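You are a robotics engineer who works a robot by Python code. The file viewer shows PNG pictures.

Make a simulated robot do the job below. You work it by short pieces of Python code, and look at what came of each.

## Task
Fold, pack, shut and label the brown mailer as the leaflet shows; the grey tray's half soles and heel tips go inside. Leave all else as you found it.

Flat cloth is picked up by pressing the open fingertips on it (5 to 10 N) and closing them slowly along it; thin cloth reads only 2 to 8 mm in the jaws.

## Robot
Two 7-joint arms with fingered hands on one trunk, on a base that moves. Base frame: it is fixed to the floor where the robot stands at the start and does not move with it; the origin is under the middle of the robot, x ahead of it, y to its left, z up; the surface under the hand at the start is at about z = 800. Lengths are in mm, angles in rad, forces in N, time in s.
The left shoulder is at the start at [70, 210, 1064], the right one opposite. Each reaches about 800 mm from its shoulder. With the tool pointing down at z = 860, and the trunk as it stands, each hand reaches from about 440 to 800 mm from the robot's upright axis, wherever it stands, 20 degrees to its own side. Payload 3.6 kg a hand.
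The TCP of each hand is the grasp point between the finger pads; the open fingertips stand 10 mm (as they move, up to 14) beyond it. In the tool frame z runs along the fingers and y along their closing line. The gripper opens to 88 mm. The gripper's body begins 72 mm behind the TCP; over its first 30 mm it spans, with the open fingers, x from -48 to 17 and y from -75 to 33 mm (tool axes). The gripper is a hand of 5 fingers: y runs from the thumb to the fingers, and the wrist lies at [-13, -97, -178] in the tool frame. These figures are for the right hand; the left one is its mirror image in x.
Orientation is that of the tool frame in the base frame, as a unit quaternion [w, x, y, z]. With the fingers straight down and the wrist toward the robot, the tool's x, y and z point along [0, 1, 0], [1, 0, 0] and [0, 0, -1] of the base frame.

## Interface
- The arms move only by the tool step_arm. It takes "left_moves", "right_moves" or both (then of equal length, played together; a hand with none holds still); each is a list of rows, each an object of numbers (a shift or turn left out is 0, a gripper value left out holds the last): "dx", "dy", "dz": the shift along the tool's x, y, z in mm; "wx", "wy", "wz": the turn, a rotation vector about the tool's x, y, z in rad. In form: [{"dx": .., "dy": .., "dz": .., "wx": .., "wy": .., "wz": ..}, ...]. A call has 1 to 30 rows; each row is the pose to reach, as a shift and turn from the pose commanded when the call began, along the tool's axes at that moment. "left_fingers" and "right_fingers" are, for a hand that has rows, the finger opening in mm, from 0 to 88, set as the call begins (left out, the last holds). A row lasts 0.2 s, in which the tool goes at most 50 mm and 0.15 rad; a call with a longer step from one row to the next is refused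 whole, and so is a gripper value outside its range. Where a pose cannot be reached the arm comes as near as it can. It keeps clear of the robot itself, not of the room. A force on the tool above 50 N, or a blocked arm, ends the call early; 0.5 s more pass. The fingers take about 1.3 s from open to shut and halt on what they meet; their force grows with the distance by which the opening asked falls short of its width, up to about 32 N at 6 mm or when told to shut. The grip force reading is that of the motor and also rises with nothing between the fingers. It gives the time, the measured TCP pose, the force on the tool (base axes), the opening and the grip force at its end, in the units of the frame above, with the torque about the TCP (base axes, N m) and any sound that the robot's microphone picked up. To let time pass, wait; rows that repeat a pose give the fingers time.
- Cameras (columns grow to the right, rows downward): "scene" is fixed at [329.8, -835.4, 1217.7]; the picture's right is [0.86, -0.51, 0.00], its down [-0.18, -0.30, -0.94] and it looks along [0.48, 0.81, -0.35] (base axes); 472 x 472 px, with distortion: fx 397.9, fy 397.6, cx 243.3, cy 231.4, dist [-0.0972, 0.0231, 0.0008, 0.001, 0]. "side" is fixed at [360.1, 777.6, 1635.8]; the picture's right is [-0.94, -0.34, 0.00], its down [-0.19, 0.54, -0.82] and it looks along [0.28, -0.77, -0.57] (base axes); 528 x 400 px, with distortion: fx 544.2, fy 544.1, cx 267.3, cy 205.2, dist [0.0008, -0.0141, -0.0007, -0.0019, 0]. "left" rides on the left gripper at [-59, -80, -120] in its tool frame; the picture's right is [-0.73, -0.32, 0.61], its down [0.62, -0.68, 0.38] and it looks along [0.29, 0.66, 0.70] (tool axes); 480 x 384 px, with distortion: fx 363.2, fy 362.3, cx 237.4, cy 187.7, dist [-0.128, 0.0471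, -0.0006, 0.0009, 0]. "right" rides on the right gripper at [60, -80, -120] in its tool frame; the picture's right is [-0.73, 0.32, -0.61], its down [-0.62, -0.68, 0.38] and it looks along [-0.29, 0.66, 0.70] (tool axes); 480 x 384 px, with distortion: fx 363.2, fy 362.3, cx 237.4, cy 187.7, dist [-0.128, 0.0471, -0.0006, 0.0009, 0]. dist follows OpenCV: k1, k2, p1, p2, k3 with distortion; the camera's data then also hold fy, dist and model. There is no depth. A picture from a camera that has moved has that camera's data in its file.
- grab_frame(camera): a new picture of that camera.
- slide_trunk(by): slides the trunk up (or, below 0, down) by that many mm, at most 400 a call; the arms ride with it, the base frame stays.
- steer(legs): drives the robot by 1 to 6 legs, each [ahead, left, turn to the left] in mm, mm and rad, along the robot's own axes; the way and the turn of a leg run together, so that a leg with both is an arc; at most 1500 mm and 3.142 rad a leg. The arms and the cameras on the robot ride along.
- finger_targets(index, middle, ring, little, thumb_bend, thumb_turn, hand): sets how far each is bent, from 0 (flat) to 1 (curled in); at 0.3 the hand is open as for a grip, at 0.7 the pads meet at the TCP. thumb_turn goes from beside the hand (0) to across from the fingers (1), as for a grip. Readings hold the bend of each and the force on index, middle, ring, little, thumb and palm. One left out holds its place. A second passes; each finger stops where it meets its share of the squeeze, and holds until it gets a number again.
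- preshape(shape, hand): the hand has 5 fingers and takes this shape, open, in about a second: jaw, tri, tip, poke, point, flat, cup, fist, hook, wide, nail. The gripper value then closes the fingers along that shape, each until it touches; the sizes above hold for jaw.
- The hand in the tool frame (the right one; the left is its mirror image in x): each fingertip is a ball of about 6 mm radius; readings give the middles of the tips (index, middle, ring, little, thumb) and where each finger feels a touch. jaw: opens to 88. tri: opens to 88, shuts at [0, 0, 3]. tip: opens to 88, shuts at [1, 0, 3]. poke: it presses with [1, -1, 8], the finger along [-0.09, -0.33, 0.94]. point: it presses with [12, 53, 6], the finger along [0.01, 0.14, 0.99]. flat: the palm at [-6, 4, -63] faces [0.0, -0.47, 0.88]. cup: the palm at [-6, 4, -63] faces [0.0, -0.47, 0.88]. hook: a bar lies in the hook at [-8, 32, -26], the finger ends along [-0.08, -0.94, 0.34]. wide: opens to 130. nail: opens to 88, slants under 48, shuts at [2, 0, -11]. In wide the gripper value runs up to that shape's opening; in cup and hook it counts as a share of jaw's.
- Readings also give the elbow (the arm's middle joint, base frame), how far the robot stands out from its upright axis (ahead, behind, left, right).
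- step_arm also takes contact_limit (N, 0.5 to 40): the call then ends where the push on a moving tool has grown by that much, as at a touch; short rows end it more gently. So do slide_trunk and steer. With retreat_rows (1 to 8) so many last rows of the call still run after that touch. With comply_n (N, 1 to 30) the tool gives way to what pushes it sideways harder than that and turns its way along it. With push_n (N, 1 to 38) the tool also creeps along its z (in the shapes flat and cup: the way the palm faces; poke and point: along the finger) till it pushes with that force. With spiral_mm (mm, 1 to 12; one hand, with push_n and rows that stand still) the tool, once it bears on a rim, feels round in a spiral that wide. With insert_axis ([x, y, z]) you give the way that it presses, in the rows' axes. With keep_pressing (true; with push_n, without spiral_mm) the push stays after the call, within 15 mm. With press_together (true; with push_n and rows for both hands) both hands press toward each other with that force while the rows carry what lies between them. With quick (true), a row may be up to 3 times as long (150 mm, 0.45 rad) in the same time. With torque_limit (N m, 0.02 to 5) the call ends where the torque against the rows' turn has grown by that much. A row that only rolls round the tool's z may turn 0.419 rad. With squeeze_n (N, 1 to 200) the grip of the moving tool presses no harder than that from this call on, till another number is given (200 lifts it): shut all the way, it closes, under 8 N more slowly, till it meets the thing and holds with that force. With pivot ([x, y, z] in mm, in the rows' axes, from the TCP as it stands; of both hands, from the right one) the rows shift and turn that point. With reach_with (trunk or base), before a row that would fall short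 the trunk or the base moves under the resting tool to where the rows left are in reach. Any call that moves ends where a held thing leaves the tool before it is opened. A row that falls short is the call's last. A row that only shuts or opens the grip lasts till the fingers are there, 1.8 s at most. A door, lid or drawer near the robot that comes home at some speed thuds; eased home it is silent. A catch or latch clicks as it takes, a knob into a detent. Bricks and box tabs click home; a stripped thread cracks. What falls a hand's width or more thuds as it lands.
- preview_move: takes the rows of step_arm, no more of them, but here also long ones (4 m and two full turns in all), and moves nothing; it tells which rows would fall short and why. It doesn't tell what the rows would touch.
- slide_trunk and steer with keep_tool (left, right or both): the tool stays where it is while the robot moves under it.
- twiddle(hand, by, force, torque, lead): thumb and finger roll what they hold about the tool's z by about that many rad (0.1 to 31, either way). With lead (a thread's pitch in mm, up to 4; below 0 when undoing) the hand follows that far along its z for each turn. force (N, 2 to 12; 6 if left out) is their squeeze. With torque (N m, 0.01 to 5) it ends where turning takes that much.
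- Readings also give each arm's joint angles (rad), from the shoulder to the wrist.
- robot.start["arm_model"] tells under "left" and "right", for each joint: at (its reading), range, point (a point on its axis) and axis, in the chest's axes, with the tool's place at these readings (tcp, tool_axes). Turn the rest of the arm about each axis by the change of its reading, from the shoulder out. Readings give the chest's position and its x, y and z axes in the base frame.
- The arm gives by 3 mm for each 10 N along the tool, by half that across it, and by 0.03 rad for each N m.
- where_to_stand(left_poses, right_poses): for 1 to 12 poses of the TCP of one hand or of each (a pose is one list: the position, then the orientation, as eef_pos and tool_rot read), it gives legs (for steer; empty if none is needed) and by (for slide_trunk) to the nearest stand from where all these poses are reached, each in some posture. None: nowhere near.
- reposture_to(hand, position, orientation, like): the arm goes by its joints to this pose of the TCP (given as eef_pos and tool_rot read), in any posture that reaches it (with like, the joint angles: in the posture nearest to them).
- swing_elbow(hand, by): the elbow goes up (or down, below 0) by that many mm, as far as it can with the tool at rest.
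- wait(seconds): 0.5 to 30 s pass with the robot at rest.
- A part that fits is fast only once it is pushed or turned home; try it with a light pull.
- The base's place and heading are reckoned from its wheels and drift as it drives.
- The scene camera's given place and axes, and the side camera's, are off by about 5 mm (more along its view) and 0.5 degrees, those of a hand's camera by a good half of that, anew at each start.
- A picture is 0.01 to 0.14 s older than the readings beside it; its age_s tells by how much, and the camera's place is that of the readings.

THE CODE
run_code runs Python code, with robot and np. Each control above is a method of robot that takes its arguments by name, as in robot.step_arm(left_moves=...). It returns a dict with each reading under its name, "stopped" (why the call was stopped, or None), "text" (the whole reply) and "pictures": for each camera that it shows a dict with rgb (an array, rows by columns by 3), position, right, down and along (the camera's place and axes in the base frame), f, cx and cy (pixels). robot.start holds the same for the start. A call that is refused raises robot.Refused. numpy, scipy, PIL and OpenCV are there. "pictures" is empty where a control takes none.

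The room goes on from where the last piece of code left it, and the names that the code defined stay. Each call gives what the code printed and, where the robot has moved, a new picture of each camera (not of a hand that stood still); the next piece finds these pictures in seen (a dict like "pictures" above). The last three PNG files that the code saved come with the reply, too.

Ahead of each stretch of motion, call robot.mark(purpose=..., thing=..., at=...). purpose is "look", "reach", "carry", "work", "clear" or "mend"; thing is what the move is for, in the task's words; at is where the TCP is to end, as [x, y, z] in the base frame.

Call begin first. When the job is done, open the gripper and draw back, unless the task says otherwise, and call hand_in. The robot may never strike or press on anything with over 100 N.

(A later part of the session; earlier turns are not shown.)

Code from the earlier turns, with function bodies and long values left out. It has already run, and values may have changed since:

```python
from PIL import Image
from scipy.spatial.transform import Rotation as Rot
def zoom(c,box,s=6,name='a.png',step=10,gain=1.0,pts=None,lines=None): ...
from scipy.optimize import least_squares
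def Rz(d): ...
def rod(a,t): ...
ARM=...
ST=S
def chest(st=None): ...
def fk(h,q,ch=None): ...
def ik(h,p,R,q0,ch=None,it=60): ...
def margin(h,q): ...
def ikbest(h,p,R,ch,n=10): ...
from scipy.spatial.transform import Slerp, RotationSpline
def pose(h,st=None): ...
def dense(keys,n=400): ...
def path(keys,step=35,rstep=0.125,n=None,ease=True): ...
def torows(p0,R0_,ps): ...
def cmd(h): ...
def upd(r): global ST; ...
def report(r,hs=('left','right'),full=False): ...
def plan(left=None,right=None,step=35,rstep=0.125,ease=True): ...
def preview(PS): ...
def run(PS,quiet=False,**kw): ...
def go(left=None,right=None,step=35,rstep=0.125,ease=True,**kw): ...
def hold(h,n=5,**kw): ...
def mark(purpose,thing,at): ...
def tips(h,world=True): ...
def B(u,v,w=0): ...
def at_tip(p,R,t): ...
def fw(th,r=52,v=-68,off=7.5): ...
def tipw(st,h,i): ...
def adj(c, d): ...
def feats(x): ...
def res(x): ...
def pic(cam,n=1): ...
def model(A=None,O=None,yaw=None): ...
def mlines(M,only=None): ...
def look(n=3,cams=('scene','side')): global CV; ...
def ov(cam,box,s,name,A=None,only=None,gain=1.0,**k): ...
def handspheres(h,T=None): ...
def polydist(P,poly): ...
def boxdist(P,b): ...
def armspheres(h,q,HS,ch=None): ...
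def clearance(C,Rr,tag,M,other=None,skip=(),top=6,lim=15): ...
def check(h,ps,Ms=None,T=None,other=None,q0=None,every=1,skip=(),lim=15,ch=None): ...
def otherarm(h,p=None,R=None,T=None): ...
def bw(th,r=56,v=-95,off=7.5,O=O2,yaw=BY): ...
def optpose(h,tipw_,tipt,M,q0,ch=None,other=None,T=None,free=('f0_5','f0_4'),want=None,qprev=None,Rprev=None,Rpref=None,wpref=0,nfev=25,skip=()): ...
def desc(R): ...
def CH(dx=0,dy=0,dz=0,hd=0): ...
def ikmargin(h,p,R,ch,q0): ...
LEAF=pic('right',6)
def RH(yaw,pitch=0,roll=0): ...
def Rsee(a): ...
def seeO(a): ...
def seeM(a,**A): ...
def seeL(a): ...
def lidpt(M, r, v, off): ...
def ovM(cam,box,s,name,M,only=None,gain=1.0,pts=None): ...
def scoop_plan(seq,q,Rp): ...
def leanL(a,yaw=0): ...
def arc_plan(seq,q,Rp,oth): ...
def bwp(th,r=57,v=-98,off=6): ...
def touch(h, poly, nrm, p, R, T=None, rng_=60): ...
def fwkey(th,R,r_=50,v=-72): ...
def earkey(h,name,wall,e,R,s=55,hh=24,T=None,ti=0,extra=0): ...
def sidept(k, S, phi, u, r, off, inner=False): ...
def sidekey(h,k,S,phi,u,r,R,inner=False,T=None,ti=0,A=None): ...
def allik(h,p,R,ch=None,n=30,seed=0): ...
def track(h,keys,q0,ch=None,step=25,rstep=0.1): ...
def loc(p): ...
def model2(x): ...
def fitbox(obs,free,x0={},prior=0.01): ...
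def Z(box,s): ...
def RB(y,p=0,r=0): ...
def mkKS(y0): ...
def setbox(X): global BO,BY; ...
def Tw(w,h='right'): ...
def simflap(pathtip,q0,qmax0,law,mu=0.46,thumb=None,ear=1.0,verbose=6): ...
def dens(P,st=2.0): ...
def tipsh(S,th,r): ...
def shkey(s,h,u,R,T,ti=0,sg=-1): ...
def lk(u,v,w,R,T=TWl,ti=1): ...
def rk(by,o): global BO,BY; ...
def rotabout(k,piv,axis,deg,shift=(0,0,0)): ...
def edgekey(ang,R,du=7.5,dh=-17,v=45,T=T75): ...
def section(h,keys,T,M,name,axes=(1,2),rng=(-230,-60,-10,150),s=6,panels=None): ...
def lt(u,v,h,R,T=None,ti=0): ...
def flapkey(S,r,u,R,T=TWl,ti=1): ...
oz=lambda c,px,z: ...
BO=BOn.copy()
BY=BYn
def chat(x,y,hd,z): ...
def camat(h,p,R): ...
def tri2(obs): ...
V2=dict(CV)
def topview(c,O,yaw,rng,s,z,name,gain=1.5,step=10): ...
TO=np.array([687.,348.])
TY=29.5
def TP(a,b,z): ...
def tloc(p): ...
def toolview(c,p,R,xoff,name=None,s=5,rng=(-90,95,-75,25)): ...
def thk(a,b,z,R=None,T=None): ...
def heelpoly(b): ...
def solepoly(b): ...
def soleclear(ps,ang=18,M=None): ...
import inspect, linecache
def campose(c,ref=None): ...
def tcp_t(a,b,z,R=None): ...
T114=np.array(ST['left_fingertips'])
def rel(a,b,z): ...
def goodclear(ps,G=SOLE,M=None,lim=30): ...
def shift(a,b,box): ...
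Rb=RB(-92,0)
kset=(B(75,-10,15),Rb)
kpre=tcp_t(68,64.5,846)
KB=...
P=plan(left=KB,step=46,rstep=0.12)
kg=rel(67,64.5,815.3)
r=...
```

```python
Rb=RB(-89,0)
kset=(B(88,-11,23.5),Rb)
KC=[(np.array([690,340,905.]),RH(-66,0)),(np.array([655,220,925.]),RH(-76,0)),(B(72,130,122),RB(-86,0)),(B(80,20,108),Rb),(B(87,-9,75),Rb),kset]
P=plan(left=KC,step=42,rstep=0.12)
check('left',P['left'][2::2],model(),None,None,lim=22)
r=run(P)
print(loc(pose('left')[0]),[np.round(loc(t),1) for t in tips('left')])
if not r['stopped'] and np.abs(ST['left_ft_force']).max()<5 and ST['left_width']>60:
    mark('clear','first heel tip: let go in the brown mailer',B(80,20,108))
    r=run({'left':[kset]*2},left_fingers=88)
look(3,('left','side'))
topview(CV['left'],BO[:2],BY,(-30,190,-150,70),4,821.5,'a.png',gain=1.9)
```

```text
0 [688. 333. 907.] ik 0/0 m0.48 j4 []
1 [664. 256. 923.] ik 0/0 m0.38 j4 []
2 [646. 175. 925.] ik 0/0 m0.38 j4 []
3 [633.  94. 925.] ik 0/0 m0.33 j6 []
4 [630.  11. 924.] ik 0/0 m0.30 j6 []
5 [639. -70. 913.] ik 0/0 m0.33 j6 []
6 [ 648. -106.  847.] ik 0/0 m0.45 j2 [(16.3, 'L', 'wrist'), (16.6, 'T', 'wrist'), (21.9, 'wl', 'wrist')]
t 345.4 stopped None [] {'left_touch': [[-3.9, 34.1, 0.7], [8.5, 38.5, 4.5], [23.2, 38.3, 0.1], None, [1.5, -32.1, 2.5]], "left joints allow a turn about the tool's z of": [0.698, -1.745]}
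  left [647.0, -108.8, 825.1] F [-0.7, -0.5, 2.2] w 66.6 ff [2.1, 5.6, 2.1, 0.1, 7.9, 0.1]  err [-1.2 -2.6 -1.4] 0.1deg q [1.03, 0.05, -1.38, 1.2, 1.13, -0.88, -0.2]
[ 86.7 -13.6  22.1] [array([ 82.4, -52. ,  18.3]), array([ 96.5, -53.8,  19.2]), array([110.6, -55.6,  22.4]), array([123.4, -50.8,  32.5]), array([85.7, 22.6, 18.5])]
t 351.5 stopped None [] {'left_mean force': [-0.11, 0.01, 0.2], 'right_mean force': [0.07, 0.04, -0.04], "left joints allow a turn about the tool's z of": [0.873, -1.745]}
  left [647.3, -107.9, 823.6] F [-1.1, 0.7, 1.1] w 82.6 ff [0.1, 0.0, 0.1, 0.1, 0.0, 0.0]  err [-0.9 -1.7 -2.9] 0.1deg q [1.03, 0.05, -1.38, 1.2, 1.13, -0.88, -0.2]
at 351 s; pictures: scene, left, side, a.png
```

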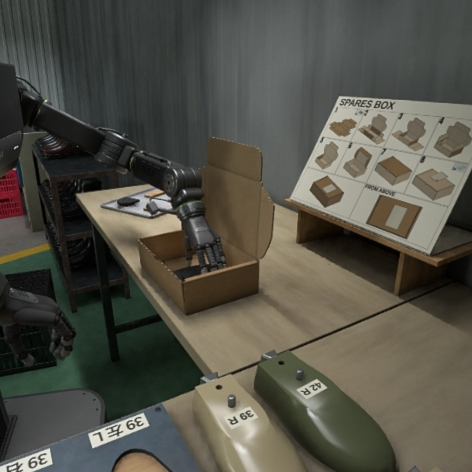

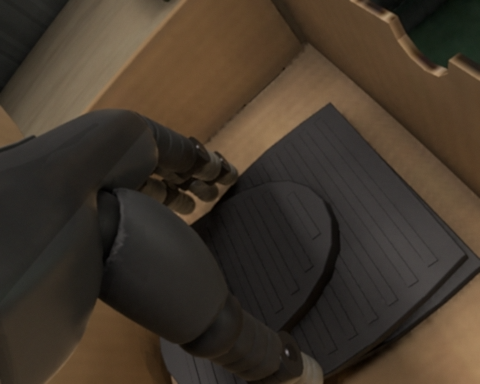

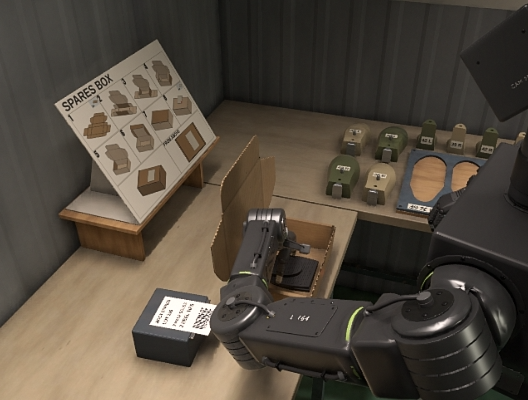

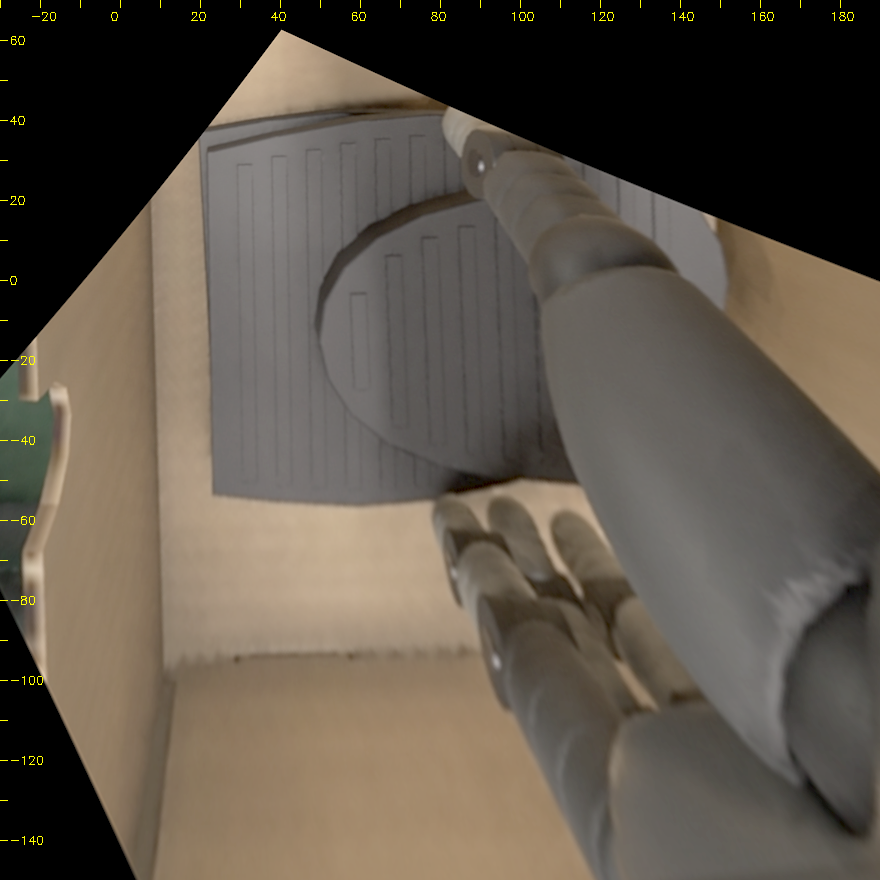

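```python
kpre=tcp_t(69,182,847)
KB=[(B(86,-11,60),Rb),(B(74,12,110),RB(-90,0)),(B(66,130,125),RB(-86,0)),(np.array([640,280,922.]),RH(-74,0)),(np.array([652,490,890.]),RH(-62,0)),kpre]
P=plan(left=KB,step=46,rstep=0.12)
check('left',P['left'][::2],model(),None,None,lim=20)
mark('reach','second heel tip on the grey tray',TP(68,182,815))
r=run(P)
print(tloc(pose('left')[0]),[np.round(tloc(t),1) for t in tips('left')])
look(4,('scene','side','left'))
topview(CV['left'],TO,TY,(0,150,110,260),5,821.8,'a.png',gain=1.8)
```

```text
0 [ 647. -106.  848.] ik 0/0 m0.46 j2 [(16.9, 'L', 'wrist'), (17.2, 'T', 'wrist')]
1 [631. -70. 917.] ik 0/0 m0.35 j6 []
2 [624.  16. 928.] ik 0/0 m0.33 j6 []
3 [626. 103. 927.] ik 0/0 m0.36 j6 []
4 [633. 190. 925.] ik 0/0 m0.31 j4 []
5 [640. 277. 922.] ik 0/0 m0.29 j4 []
6 [645. 364. 915.] ik 0/0 m0.35 j4 []
7 [649. 450. 901.] ik 0/0 m0.50 j4 []
8 [656. 526. 863.] ik 0/0 m0.46 j5 []
t 356.5 stopped None [] {"left joints allow a turn about the tool's z of": [1.047, -0.349]}
  left [655.7, 538.7, 844.7] F [0.0, 0.1, 0.0] w 82.6 ff [0.1, 0.1, 0.1, 0.0, 0.0, 0.1]  err [-1.7 -1.7 -2.3] 0.1deg q [0.9, 1.73, -1.55, 1.71, 2.44, -0.62, -1.46]
[ 66.7 181.4 844.7] [array([ 61.3, 132.9, 842.6]), array([ 75.9, 131.5, 840.7]), array([ 90.1, 130.3, 844.8]), array([103.3, 133.3, 860.4]), array([ 67. , 231.3, 843.9])]
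at 357 s; pictures: scene, left, side, a.png
```

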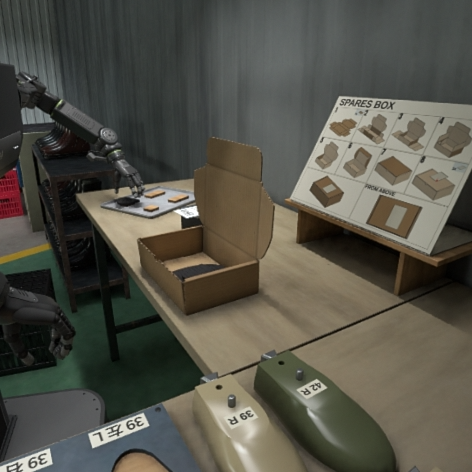

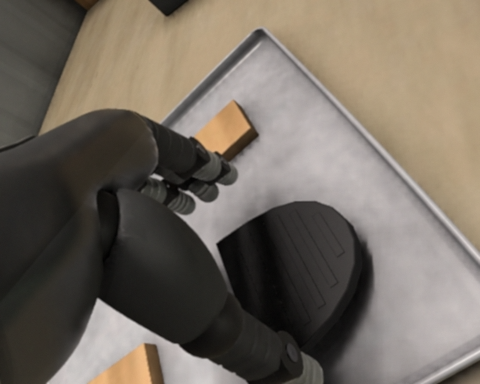

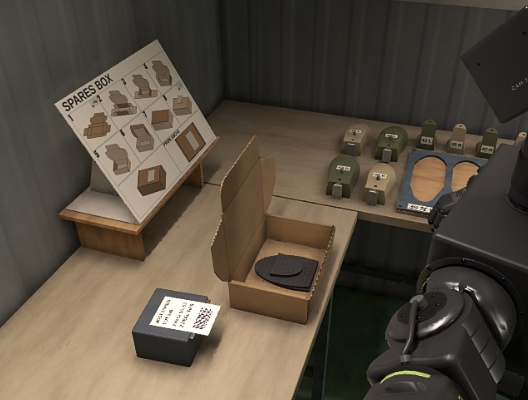

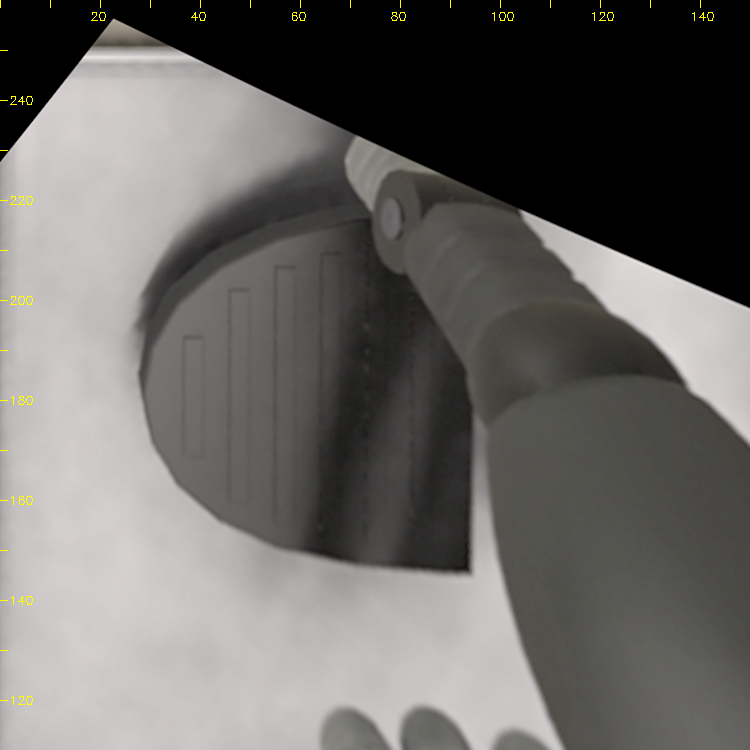

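```python
k0=cmd('left'); m0=tloc(pose('left')[0])
kg=rel(66,181.7,815.3)
r=run({'left':[rel(66.5,181.5,835),rel(66,181.7,822),kg]})
print(tloc(pose('left')[0]),[np.round(tloc(t),1) for t in tips('left')])
if not r['stopped'] and np.abs(ST['left_ft_force']).max()<3.5:
    mark('work','second heel tip: grip it',pose('left')[0])
    r=run({'left':[kg]*3},left_fingers=54,squeeze_n=10)
    if 62<ST['left_width']<76 and ST['left_finger_force']>5:
        mark('carry','second heel tip to the brown mailer',B(86,-11,30))
        r=run({'left':[(kg[0]+[-0.05*d*(d>20),-0.35*d*(d>20),d],kg[1]) for d in (5,14,30,48)]})
        print(np.round(ST['left_fingertips'],1).tolist())
    look(2,('scene','left'))
```

```text
t 357.6 stopped None [] {"left joints allow a turn about the tool's z of": [1.222, -0.349]}
  left [655.8, 537.7, 816.0] F [0.3, -0.1, 0.6] w 82.6 ff [0.1, 0.0, 0.1, 0.0, 0.0, 0.0]  err [-0.9 -2.6 -1.6] 0.1deg q [0.88, 1.67, -1.61, 1.65, 2.52, -0.58, -1.56]
[ 66.3 180.5 816. ] [array([ 60.9, 132. , 813.9]), array([ 75.5, 130.6, 812. ]), array([ 89.7, 129.4, 816.1]), array([102.9, 132.4, 831.7]), array([ 66.6, 230.4, 815.2])]
t 359.3 stopped None [] {'left_mean force': [-0.08, -0.07, 0.04], 'left_touch': [[-4.6, 33.1, 0.2], [9.7, 34.3, 0.5], [23.9, 35.9, -0.5], None, [-0.1, -32.4, 1.2]], 'right_mean force': [0.12, -0.21, -0.02], "left joints allow a turn about the tool's z of": [1.222, -0.349]}
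  left [655.9, 537.6, 815.9] F [0.2, -0.4, -0.2] w 60.1 ff [4.4, 2.8, 2.2, 0.0, 9.6, 0.0]  err [-0.8 -2.7 -1.7] 0.1deg q [0.88, 1.67, -1.61, 1.65, 2.52, -0.57, -1.56]
at 359 s; pictures: scene, left, side
```

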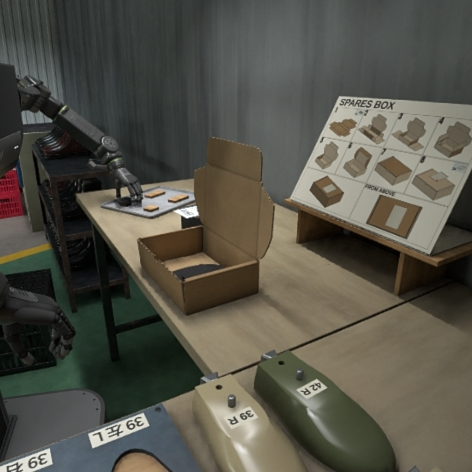

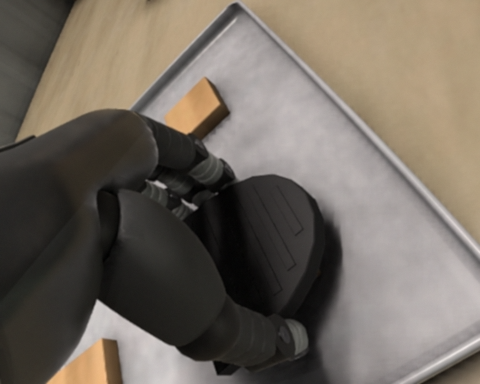

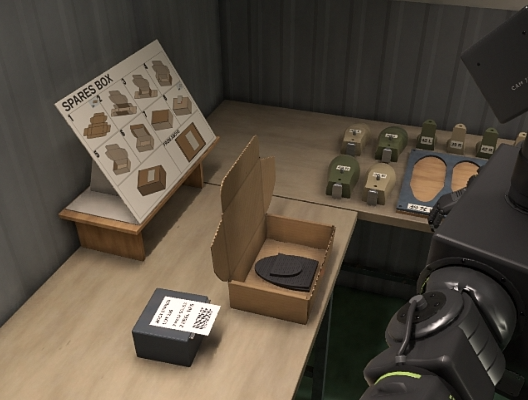

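```python
old=CV['left']
mark('carry','second heel tip to the brown mailer',B(86,-11,30))
r=run({'left':[(kg[0]+[-0.05*d*(d>20),-0.35*d*(d>20),d],kg[1]) for d in (5,14,30,48)]})
print(np.round(ST['left_fingertips'],1).tolist())
look(2,('scene','left'))
Image.fromarray(np.hstack([zoom(old,(60,0,480,384),1.4,None,gain=1.8),zoom(CV['left'],(60,0,480,384),1.4,None,gain=1.8)])).save('b.png')
```

```text
t 360.7 stopped None [] {'left_touch': [[-5.1, 32.8, -0.1], [9.0, 35.6, 0.3], [23.5, 36.9, 0.0], None, [0.0, -32.4, 1.2]], "left joints allow a turn about the tool's z of": [1.047, -0.349]}
  left [652.6, 519.8, 866.1] F [0.1, 0.2, 0.0] w 59.7 ff [4.6, 2.9, 2.2, 0.0, 9.7, 0.0]  err [-1.7 -3.7  0.5] 0.2deg q [0.88, 1.77, -1.49, 1.8, 2.35, -0.61, -1.33]
[[-5.4, 35.7, 3.3], [9.2, 39.1, 3.1], [22.5, 40.4, 0.1], [34.6, 34.1, -11.0], [-1.2, -35.7, 2.8]]
at 361 s; pictures: scene, left, side, b.png
```

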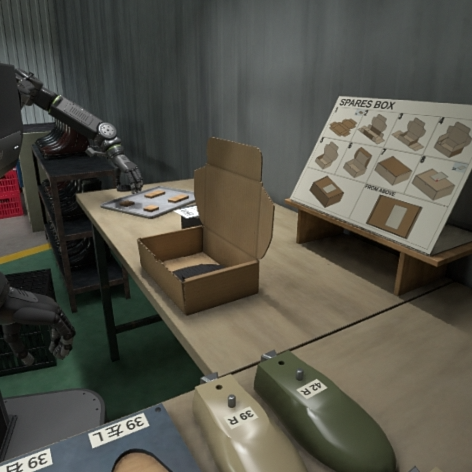

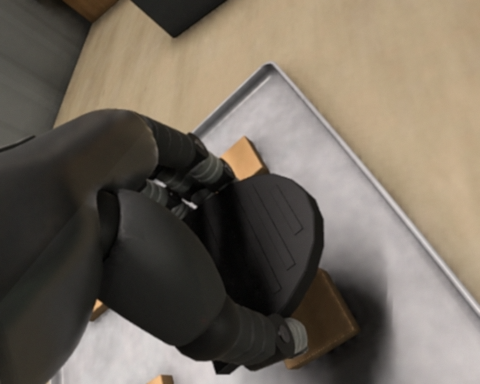

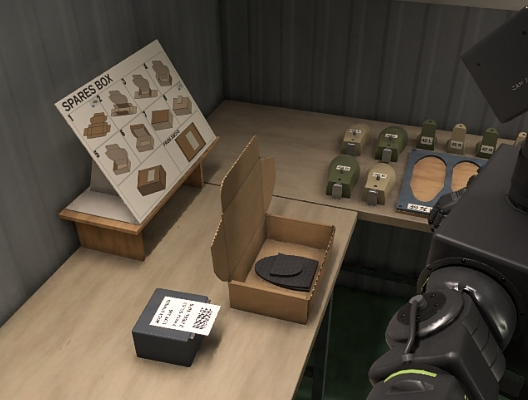

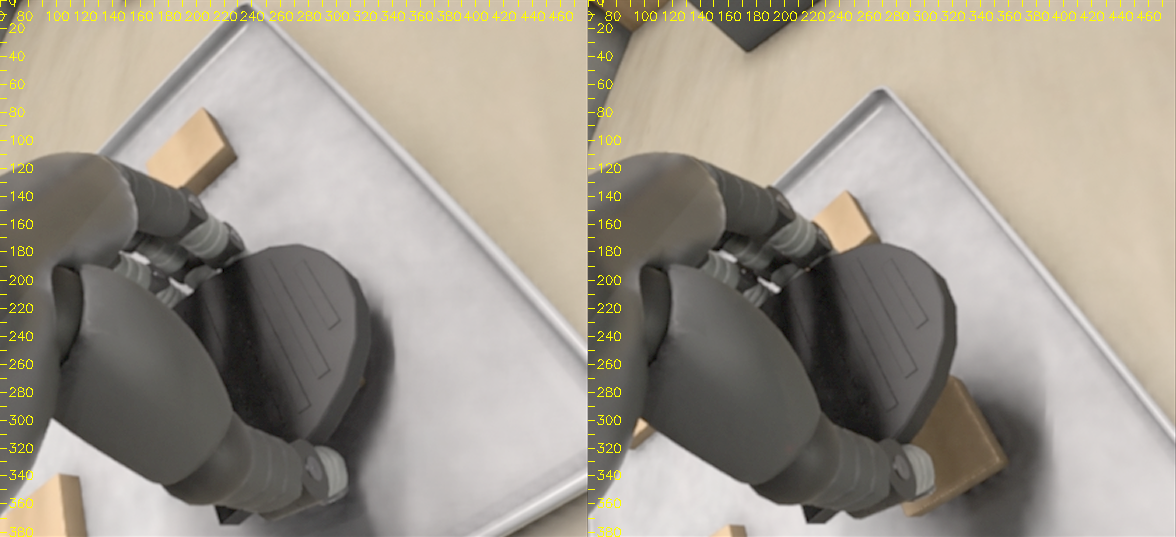

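```python
kset=(B(87,-11,31.5),Rb)
KC=[(np.array([648,440,900.]),RH(-63,0)),(np.array([640,240,922.]),RH(-75,0)),(B(70,130,120),RB(-86,0)),(B(78,20,108),Rb),(B(86,-9,78),Rb),kset]
r=go(left=KC,step=44,rstep=0.12)
print(loc(pose('left')[0]),[np.round(loc(t),1) for t in tips('left')])
if not r['stopped'] and np.abs(ST['left_ft_force']).max()<5 and ST['left_finger_force']>5:
    mark('clear','second heel tip: let go in the brown mailer',B(80,20,108))
    r=run({'left':[kset]*2},left_fingers=88,squeeze_n=200)
look(3,('left','side'))
topview(CV['left'],BO[:2],BY,(-30,190,-150,70),4,829,'a.png',gain=1.9)
```

```text
t 365.4 stopped None [] {'left_touch': [[-4.7, 32.8, -1.0], [9.0, 35.6, 0.8], [22.8, 37.1, 0.0], None, [-0.6, -31.6, -0.2]], "left joints allow a turn about the tool's z of": [0.873, -1.745]}
  left [648.0, -107.9, 832.1] F [-0.3, 0.3, 0.2] w 60.7 ff [4.7, 2.4, 2.1, 0.0, 9.6, 0.1]  err [ 0.8 -1.7 -2.4] 0.3deg q [1.04, 0.05, -1.38, 1.21, 1.13, -0.89, -0.19]
[ 87.8 -12.7  29.1] [array([ 82.1, -48.9,  25.7]), array([ 97.4, -51.2,  24.4]), array([111. , -52.7,  28.9]), array([123. , -46.2,  40.1]), array([86.1, 21.7, 27.2])]
t 367.1 stopped None [] {'left_mean force': [-0.04, -0.15, 0.1], 'right_mean force': [-0.05, 0.01, -0.15], "left joints allow a turn about the tool's z of": [0.873, -1.745]}
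  left [648.1, -107.7, 832.2] F [0.8, 0.7, -0.2] w 88.0 ff [0.1, 0.0, 0.0, 0.1, 0.0, 0.0]  err [ 0.9 -1.5 -2.3] 0.3deg q [1.04, 0.05, -1.38, 1.21, 1.13, -0.89, -0.19]
at 367 s; pictures: scene, left, side, a.png
```

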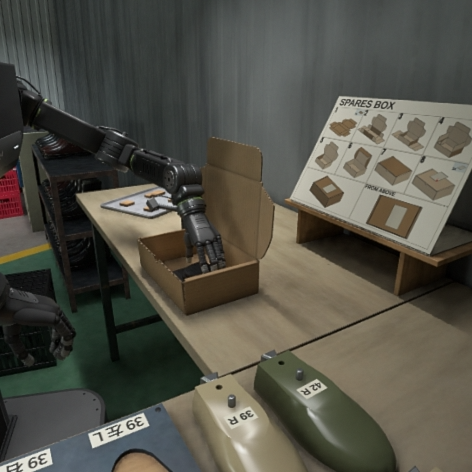

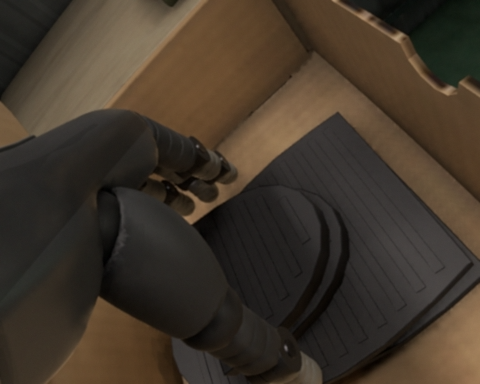

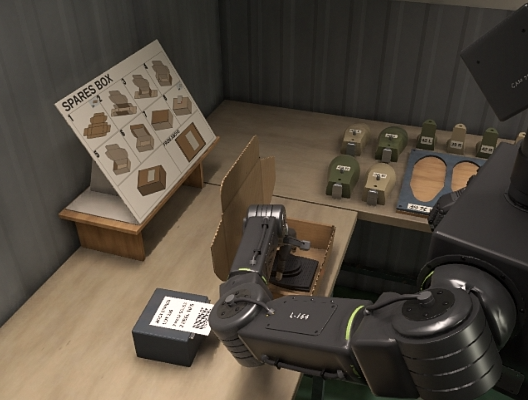

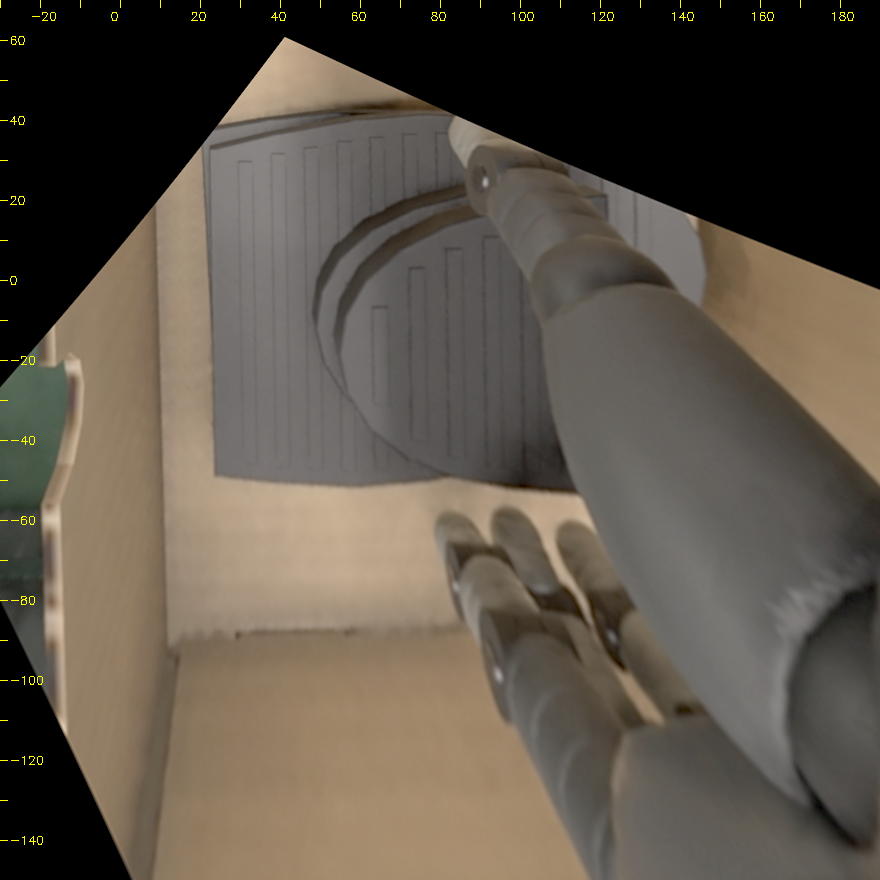

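```python
ks=sorted([k for k in linecache.cache if k.startswith('code')],key=lambda s:int(''.join(c for c in s if c.isdigit())))
print(type(LEAF), getattr(LEAF,'shape',None))
im=LEAF if isinstance(LEAF,np.ndarray) else None
if im is not None: Image.fromarray(im.astype(np.uint8)).save('a.png')
```

```text
<class 'dict'> None
at 367 s; pictures: none, as the robot has not moved
```

```python
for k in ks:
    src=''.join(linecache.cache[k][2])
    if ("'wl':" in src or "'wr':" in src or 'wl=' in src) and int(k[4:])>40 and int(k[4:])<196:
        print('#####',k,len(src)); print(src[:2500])
print(LEAF.keys())
c=pic('scene',12)
zoom(c,(300,100,472,250),6,'a.png',gain=1.1,step=0)
```

```text
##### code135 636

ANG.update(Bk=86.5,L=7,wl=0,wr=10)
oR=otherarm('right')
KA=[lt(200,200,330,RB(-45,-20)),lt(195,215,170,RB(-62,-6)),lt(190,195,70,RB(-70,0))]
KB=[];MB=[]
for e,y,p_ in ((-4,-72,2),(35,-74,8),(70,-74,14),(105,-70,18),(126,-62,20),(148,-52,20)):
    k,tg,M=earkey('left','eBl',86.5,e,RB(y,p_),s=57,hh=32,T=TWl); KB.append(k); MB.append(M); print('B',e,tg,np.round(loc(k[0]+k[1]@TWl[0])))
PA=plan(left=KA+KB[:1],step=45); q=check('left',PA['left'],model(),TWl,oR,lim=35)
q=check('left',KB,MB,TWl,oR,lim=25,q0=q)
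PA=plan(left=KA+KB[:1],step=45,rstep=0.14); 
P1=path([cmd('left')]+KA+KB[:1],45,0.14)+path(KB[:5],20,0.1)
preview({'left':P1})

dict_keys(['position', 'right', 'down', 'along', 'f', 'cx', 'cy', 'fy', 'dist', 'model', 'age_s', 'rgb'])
at 367 s; pictures: a.png
```

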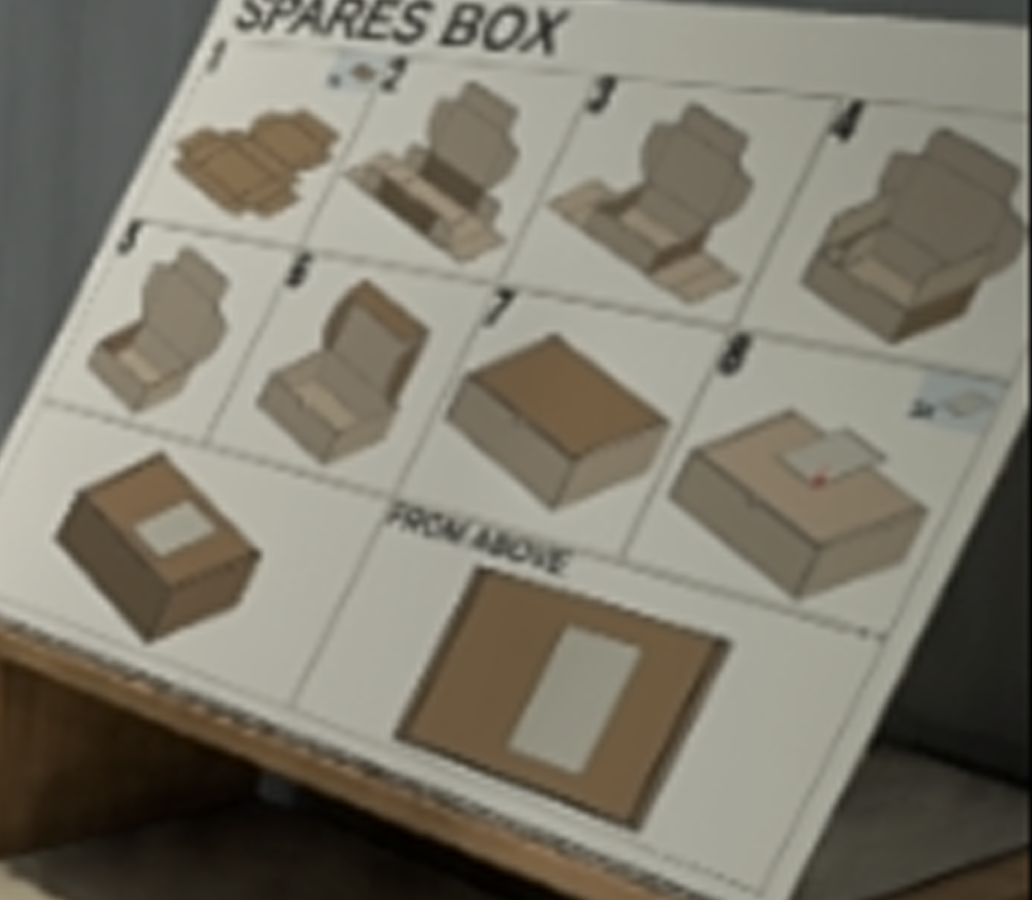

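```python
def RF(h,V,D,S=0):
    s=1 if h=='left' else -1; V_,D_=np.radians([V,D])
    f=np.array([np.cos(V_)*np.cos(D_),-s*np.sin(V_),-np.cos(V_)*np.sin(D_)]); n=np.array([-np.sin(V_)*np.cos(D_),-s*np.cos(V_),np.sin(V_)*np.sin(D_)])
    c,sn=0.882,0.471; y=c*f-sn*n; z=sn*f+c*n; y/=np.linalg.norm(y); z/=np.linalg.norm(z)
    return Rz(BY)@np.c_[np.cross(y,z),y,z]
TFg=np.array([[5,84,-20],[-9,89,-17],[-23,85,-20],[-38,70,-30],[35,20,-45.]])
def mir(T,h): T=np.array(T,float).copy(); T[:,0]*=(-1 if h=='left' else 1); return T
print(chest(), ST['base position'] if 'base position' in ST else [k for k in ST if 'base' in k])
rng=np.random.default_rng(0)
def bestq(h,p,R,ch,n=14,q0=None):
    rg=ARM[h]['rg']; out=[]
    for i in range(n):
        q=rng.uniform(rg[:,0]+.2,rg[:,1]-.2) if (i or q0 is None) else np.array(q0)
        q,ep,er,_=ik(h,p,R,q,ch)
        if ep<2 and er<1:
            def f(x):
                P,Rm,pts,_=fk(h,x,ch); return np.r_[(P-p),300*Rot.from_matrix(Rm@R.T).as_rotvec(),6*np.maximum(0,0.8-np.minimum(x-rg[:,0],rg[:,1]-x))]
            q=least_squares(f,np.clip(q,rg[:,0]+.021,rg[:,1]-.021),bounds=(rg[:,0]+.02,rg[:,1]-.02),max_nfev=15).x
            out.append((round(float(margin(h,q).min()),2),np.round(q,2).tolist()))
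    out.sort(reverse=True); res=[]
    for o in out:
        if all(np.abs(np.array(o[1])-r_[1]).max()>0.5 for r_ in res): res.append(o)
    return res
print(ARM['left']['rg'].round(2).tolist(),ARM['right']['rg'].round(2).tolist())
ch=chat(139,-98,0,1188)
for V,D in ((25,15),(25,35),(35,35),(25,55)):
    for pt in ((180,170,180),(60,120,110)):
        R=RF('left',V,D); k=at_tip(B(*pt),R,mir(TFg,'left')[1])
        print(V,D,pt,desc(R) if 'desc' in globals() else '',bestq('left',*k,ch,8)[:3])
```

```text
(array([ 200.3,  167. , 1188.4]), array([[ 1. ,  0.3,  0. ],
       [-0.3,  1. , -0. ],
       [-0. ,  0. ,  1. ]])) []
[[-1.15, 2.97], [-0.4, 2.57], [-2.57, 2.57], [0.03, 2.51], [-2.86, 2.86], [-1.41, 1.41], [-3.0, 3.0]] [[-1.15, 2.97], [-0.4, 2.57], [-2.57, 2.57], [0.03, 2.51], [-2.86, 2.86], [-1.41, 1.41], [-3.0, 3.0]]
25 15 (180, 170, 180) yaw 4 pitch 15 roll -89 [(0.6, [1.33, 1.21, -1.81, 1.92, 0.91, 0.25, 2.15]), (0.6, [0.23, 0.88, -0.35, 1.92, -1.38, 0.5, -2.21]), (0.5, [1.54, 1.19, -2.06, 1.92, -2.02, -0.32, -1.15])]
25 15 (60, 120, 110) yaw 4 pitch 15 roll -89 [(0.31, [0.94, 1.24, -1.77, 2.2, -1.49, -0.41, -2.05]), (0.31, [-0.03, 1.08, -0.63, 2.2, 2.06, -0.01, 0.49]), (0.31, [-0.3, 0.64, -0.15, 2.2, -1.68, 0.5, -2.28])]
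25 35 (180, 170, 180) yaw 5 pitch 35 roll -88 [(0.62, [1.47, 1.2, -1.77, 1.9, -0.66, 0.25, -2.19]), (0.62, [0.63, 1.07, -0.71, 1.9, -1.38, 0.59, -1.7]), (0.62, [0.6, 1.06, -0.66, 1.9, 1.74, -0.61, 1.45])]
25 35 (60, 120, 110) yaw 5 pitch 35 roll -88 [(0.24, [0.46, 1.25, -0.99, 2.27, 0.88, -0.21, 2.2]), (0.24, [-0.08, 0.89, -0.28, 2.27, -1.92, 0.61, -1.5]), (0.02, [-1.13, 2.21, 0.32, 2.27, -1.22, -0.56, -1.63])]
35 35 (180, 170, 180) yaw -7 pitch 35 roll -95 [(0.71, [0.88, 1.14, -1.04, 1.73, -0.7, 0.61, -2.29]), (0.44, [0.42, 0.81, -0.29, 1.73, 1.85, -0.97, 1.18]), (0.41, [0.89, 1.15, -1.06, 1.73, 2.45, -0.6, 0.84])]
35 35 (60, 120, 110) yaw -7 pitch 35 roll -95 [(0.38, [1.48, 1.26, -2.15, 2.13, -2.42, -0.26, -0.64]), (0.38, [1.44, 1.27, -2.1, 2.13, 0.67, 0.25, 2.54]), (0.38, [0.16, 1.16, -0.62, 2.13, 2.06, -0.38, 0.97])]
25 55 (180, 170, 180) yaw 7 pitch 55 roll -86 [(0.78, [1.62, 1.1, -1.79, 1.73, -0.79, 0.58, -1.7]), (0.72, [1.32, 1.1, -1.4, 1.73, 2.12, -0.69, 1.59]), (0.42, [0.8, 0.94, -0.67, 1.73, 1.75, -1.0, 1.75])]
25 55 (60, 120, 110) yaw 7 pitch 55 roll -86 [(0.31, [1.44, 1.24, -1.86, 2.2, -1.55, 0.27, -1.08]), (0.31, [0.48, 1.13, -0.75, 2.2, -1.69, 0.65, -1.12]), (0.31, [0.18, 0.86, -0.31, 2.2, 1.35, -0.97, 1.94])]
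at 367 s; pictures: none, as the robot has not moved
```

```python
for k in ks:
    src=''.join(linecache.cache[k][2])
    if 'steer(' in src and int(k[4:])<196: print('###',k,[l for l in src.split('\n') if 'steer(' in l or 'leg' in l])
print({k:v for k,v in ST.items() if not k.startswith(('left','right')) and k not in ('text',)})
BASE0=(199.4,170.6,-0.259); BASE1=(115,-98,0.0)
def tobase(k,b_from,b_to):
    Q=Rz(np.degrees(b_to[2]-b_from[2])); return (np.array([b_to[0],b_to[1],0])+Q@(k[0]-np.array([b_from[0],b_from[1],0])),Q@k[1])
VV,DD=30,40
RDY={h:at_tip(B(50,s*225,205),RF(h,VV,DD),mir(TFg,h)[1]) for h,s in (('left',1),('right',-1))}
RDY0={h:tobase(RDY[h],BASE1,BASE0) for h in RDY}
for h in RDY0: print(h,RDY0[h][0].round(),desc(RDY0[h][1]),pose(h)[0],desc(pose(h)[1]))
def slerpR(Ra,Rb_,f): return Slerp([0,1],Rot.from_matrix([Ra,Rb_]))(f).as_matrix()
KL=[(B(86,-11,70),Rb),(B(70,20,125),RB(-88,0)),(B(55,170,175),slerpR(RB(-88,0),RDY0['left'][1],0.3)),RDY0['left']]
pr,Rr0=cmd('right')
KR=[(pr+[40,10,80],slerpR(Rr0,RDY0['right'][1],0.25)),RDY0['right']]
for h,K in (('left',KL),('right',KR)):
    for q,w in track(h,[cmd(h)]+K,ST[h+'_joint angles'],step=30,rstep=0.12): print(h,np.round(q,2),round(float(w),2))
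P=plan(left=KL,right=KR,step=42,rstep=0.13)
preview(P)
check('left',P['left'][::2],model(),None,None,lim=30)
check('right',P['right'][::2],model(),None,None,lim=50)
```

```text
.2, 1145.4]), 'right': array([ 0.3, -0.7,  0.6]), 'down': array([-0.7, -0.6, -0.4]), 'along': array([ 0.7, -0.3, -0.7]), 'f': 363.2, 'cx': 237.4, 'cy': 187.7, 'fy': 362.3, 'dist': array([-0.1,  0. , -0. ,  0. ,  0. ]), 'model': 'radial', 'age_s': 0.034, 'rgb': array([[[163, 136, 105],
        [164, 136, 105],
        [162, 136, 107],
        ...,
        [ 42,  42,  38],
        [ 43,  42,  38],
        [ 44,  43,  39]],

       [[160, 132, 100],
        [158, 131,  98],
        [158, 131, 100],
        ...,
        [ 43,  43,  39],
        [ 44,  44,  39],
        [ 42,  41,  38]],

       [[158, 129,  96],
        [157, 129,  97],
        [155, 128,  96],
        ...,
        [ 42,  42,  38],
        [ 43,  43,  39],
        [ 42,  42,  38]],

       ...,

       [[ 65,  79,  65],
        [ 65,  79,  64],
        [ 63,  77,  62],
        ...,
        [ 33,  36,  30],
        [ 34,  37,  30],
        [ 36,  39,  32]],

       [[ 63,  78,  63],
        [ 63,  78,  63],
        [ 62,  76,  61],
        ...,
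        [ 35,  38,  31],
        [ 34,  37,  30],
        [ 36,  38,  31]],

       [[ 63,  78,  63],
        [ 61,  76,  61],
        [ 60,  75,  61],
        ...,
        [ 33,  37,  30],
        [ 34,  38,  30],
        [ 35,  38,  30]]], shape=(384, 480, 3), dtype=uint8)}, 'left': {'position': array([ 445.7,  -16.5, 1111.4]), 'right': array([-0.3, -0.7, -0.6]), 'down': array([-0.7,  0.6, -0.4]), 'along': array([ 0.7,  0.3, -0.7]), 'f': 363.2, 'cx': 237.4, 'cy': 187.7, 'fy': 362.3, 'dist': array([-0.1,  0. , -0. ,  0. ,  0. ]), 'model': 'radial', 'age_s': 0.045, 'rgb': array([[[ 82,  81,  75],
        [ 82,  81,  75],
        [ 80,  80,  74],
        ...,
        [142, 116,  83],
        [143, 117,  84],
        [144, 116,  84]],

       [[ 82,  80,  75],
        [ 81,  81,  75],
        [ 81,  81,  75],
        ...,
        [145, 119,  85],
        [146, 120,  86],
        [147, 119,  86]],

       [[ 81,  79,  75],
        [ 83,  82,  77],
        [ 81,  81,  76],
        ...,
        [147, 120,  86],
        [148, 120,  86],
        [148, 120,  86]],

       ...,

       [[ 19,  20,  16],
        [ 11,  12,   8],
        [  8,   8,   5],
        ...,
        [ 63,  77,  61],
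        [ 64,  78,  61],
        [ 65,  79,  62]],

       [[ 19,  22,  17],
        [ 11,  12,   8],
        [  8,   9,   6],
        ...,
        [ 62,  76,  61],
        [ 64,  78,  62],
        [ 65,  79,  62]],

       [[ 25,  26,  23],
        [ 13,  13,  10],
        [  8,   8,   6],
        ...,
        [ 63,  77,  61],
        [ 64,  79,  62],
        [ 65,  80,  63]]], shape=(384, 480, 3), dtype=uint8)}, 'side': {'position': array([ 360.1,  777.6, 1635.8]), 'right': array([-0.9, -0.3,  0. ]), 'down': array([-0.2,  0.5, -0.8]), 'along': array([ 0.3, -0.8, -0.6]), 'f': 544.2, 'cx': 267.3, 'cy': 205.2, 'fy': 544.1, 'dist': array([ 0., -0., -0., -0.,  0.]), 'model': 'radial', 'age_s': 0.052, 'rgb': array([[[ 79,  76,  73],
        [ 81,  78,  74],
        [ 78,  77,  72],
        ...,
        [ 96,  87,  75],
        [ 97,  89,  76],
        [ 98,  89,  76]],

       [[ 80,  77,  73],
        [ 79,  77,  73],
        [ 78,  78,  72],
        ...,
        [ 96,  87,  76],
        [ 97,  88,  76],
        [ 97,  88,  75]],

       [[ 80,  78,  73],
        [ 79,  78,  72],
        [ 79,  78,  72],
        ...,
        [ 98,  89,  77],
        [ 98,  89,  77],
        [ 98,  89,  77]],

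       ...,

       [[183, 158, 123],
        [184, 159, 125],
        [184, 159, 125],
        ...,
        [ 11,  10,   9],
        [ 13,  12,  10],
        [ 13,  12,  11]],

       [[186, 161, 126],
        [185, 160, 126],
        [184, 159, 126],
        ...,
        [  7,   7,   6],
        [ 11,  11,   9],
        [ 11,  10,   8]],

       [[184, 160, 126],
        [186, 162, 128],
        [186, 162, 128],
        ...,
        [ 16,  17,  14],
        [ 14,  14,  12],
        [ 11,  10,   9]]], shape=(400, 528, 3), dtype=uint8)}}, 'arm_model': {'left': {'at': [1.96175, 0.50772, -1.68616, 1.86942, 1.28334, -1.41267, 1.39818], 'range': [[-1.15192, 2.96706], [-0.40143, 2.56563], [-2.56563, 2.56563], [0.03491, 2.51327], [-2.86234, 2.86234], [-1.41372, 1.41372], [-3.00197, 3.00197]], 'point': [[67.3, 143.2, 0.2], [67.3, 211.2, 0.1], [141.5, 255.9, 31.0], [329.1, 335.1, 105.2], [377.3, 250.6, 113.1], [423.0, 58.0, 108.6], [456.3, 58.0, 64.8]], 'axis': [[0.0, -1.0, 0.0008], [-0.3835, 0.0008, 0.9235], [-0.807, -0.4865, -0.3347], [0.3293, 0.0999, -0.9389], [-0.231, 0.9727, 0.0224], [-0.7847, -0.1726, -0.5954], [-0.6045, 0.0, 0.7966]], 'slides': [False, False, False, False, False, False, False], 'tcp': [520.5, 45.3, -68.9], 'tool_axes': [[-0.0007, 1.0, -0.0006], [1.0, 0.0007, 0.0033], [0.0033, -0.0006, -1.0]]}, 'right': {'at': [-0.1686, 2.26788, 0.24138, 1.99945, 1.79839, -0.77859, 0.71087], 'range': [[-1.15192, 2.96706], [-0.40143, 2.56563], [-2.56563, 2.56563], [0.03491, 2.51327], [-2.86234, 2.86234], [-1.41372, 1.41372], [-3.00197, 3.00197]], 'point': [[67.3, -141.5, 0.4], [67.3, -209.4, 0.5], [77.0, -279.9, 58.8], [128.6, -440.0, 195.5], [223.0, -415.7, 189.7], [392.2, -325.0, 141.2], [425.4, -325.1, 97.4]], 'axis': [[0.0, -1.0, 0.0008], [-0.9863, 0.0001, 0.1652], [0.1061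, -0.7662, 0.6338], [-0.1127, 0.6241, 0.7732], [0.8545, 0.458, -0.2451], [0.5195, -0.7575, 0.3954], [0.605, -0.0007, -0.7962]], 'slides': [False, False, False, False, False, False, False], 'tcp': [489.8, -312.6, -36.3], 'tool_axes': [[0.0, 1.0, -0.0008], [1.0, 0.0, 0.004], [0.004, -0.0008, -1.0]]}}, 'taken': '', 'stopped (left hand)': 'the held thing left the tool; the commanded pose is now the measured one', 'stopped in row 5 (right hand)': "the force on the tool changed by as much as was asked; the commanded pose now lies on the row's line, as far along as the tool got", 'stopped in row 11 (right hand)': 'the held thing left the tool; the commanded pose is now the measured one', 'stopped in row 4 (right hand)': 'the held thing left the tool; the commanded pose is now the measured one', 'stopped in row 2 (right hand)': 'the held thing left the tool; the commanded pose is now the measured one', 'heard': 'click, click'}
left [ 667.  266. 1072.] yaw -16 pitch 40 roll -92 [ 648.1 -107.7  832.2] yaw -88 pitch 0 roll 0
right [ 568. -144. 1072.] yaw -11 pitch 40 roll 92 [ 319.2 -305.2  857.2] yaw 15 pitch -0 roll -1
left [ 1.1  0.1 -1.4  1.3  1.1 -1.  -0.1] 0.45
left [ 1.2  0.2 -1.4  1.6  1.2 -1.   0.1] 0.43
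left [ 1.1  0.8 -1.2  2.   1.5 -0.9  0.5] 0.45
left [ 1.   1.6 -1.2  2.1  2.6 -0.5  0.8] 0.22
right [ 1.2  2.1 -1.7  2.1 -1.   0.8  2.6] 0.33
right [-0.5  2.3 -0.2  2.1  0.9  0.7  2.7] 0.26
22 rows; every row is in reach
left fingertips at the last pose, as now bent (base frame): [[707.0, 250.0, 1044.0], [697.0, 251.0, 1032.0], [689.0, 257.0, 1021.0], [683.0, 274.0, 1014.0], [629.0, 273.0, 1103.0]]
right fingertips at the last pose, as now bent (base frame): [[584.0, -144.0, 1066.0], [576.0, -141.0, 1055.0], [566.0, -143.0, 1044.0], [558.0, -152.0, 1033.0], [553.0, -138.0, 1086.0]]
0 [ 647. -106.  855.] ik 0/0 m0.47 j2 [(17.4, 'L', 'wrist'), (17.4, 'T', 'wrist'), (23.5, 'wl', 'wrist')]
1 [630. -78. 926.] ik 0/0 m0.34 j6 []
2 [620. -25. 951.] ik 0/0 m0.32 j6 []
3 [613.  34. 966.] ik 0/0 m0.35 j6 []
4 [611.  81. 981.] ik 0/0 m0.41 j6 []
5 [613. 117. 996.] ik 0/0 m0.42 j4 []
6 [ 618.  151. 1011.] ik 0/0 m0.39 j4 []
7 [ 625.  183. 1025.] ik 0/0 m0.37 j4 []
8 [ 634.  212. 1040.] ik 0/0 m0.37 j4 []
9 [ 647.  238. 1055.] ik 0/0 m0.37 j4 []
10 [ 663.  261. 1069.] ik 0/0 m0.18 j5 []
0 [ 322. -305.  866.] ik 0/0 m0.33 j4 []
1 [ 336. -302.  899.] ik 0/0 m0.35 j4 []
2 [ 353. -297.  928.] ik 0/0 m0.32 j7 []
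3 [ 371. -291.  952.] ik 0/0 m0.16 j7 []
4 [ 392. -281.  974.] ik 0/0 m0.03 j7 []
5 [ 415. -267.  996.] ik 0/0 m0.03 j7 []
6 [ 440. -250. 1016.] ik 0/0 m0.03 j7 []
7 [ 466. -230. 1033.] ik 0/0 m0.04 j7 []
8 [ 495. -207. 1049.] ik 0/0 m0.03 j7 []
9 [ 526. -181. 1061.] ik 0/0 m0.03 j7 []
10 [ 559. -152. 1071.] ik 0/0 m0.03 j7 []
at 367 s; pictures: scene, side
```

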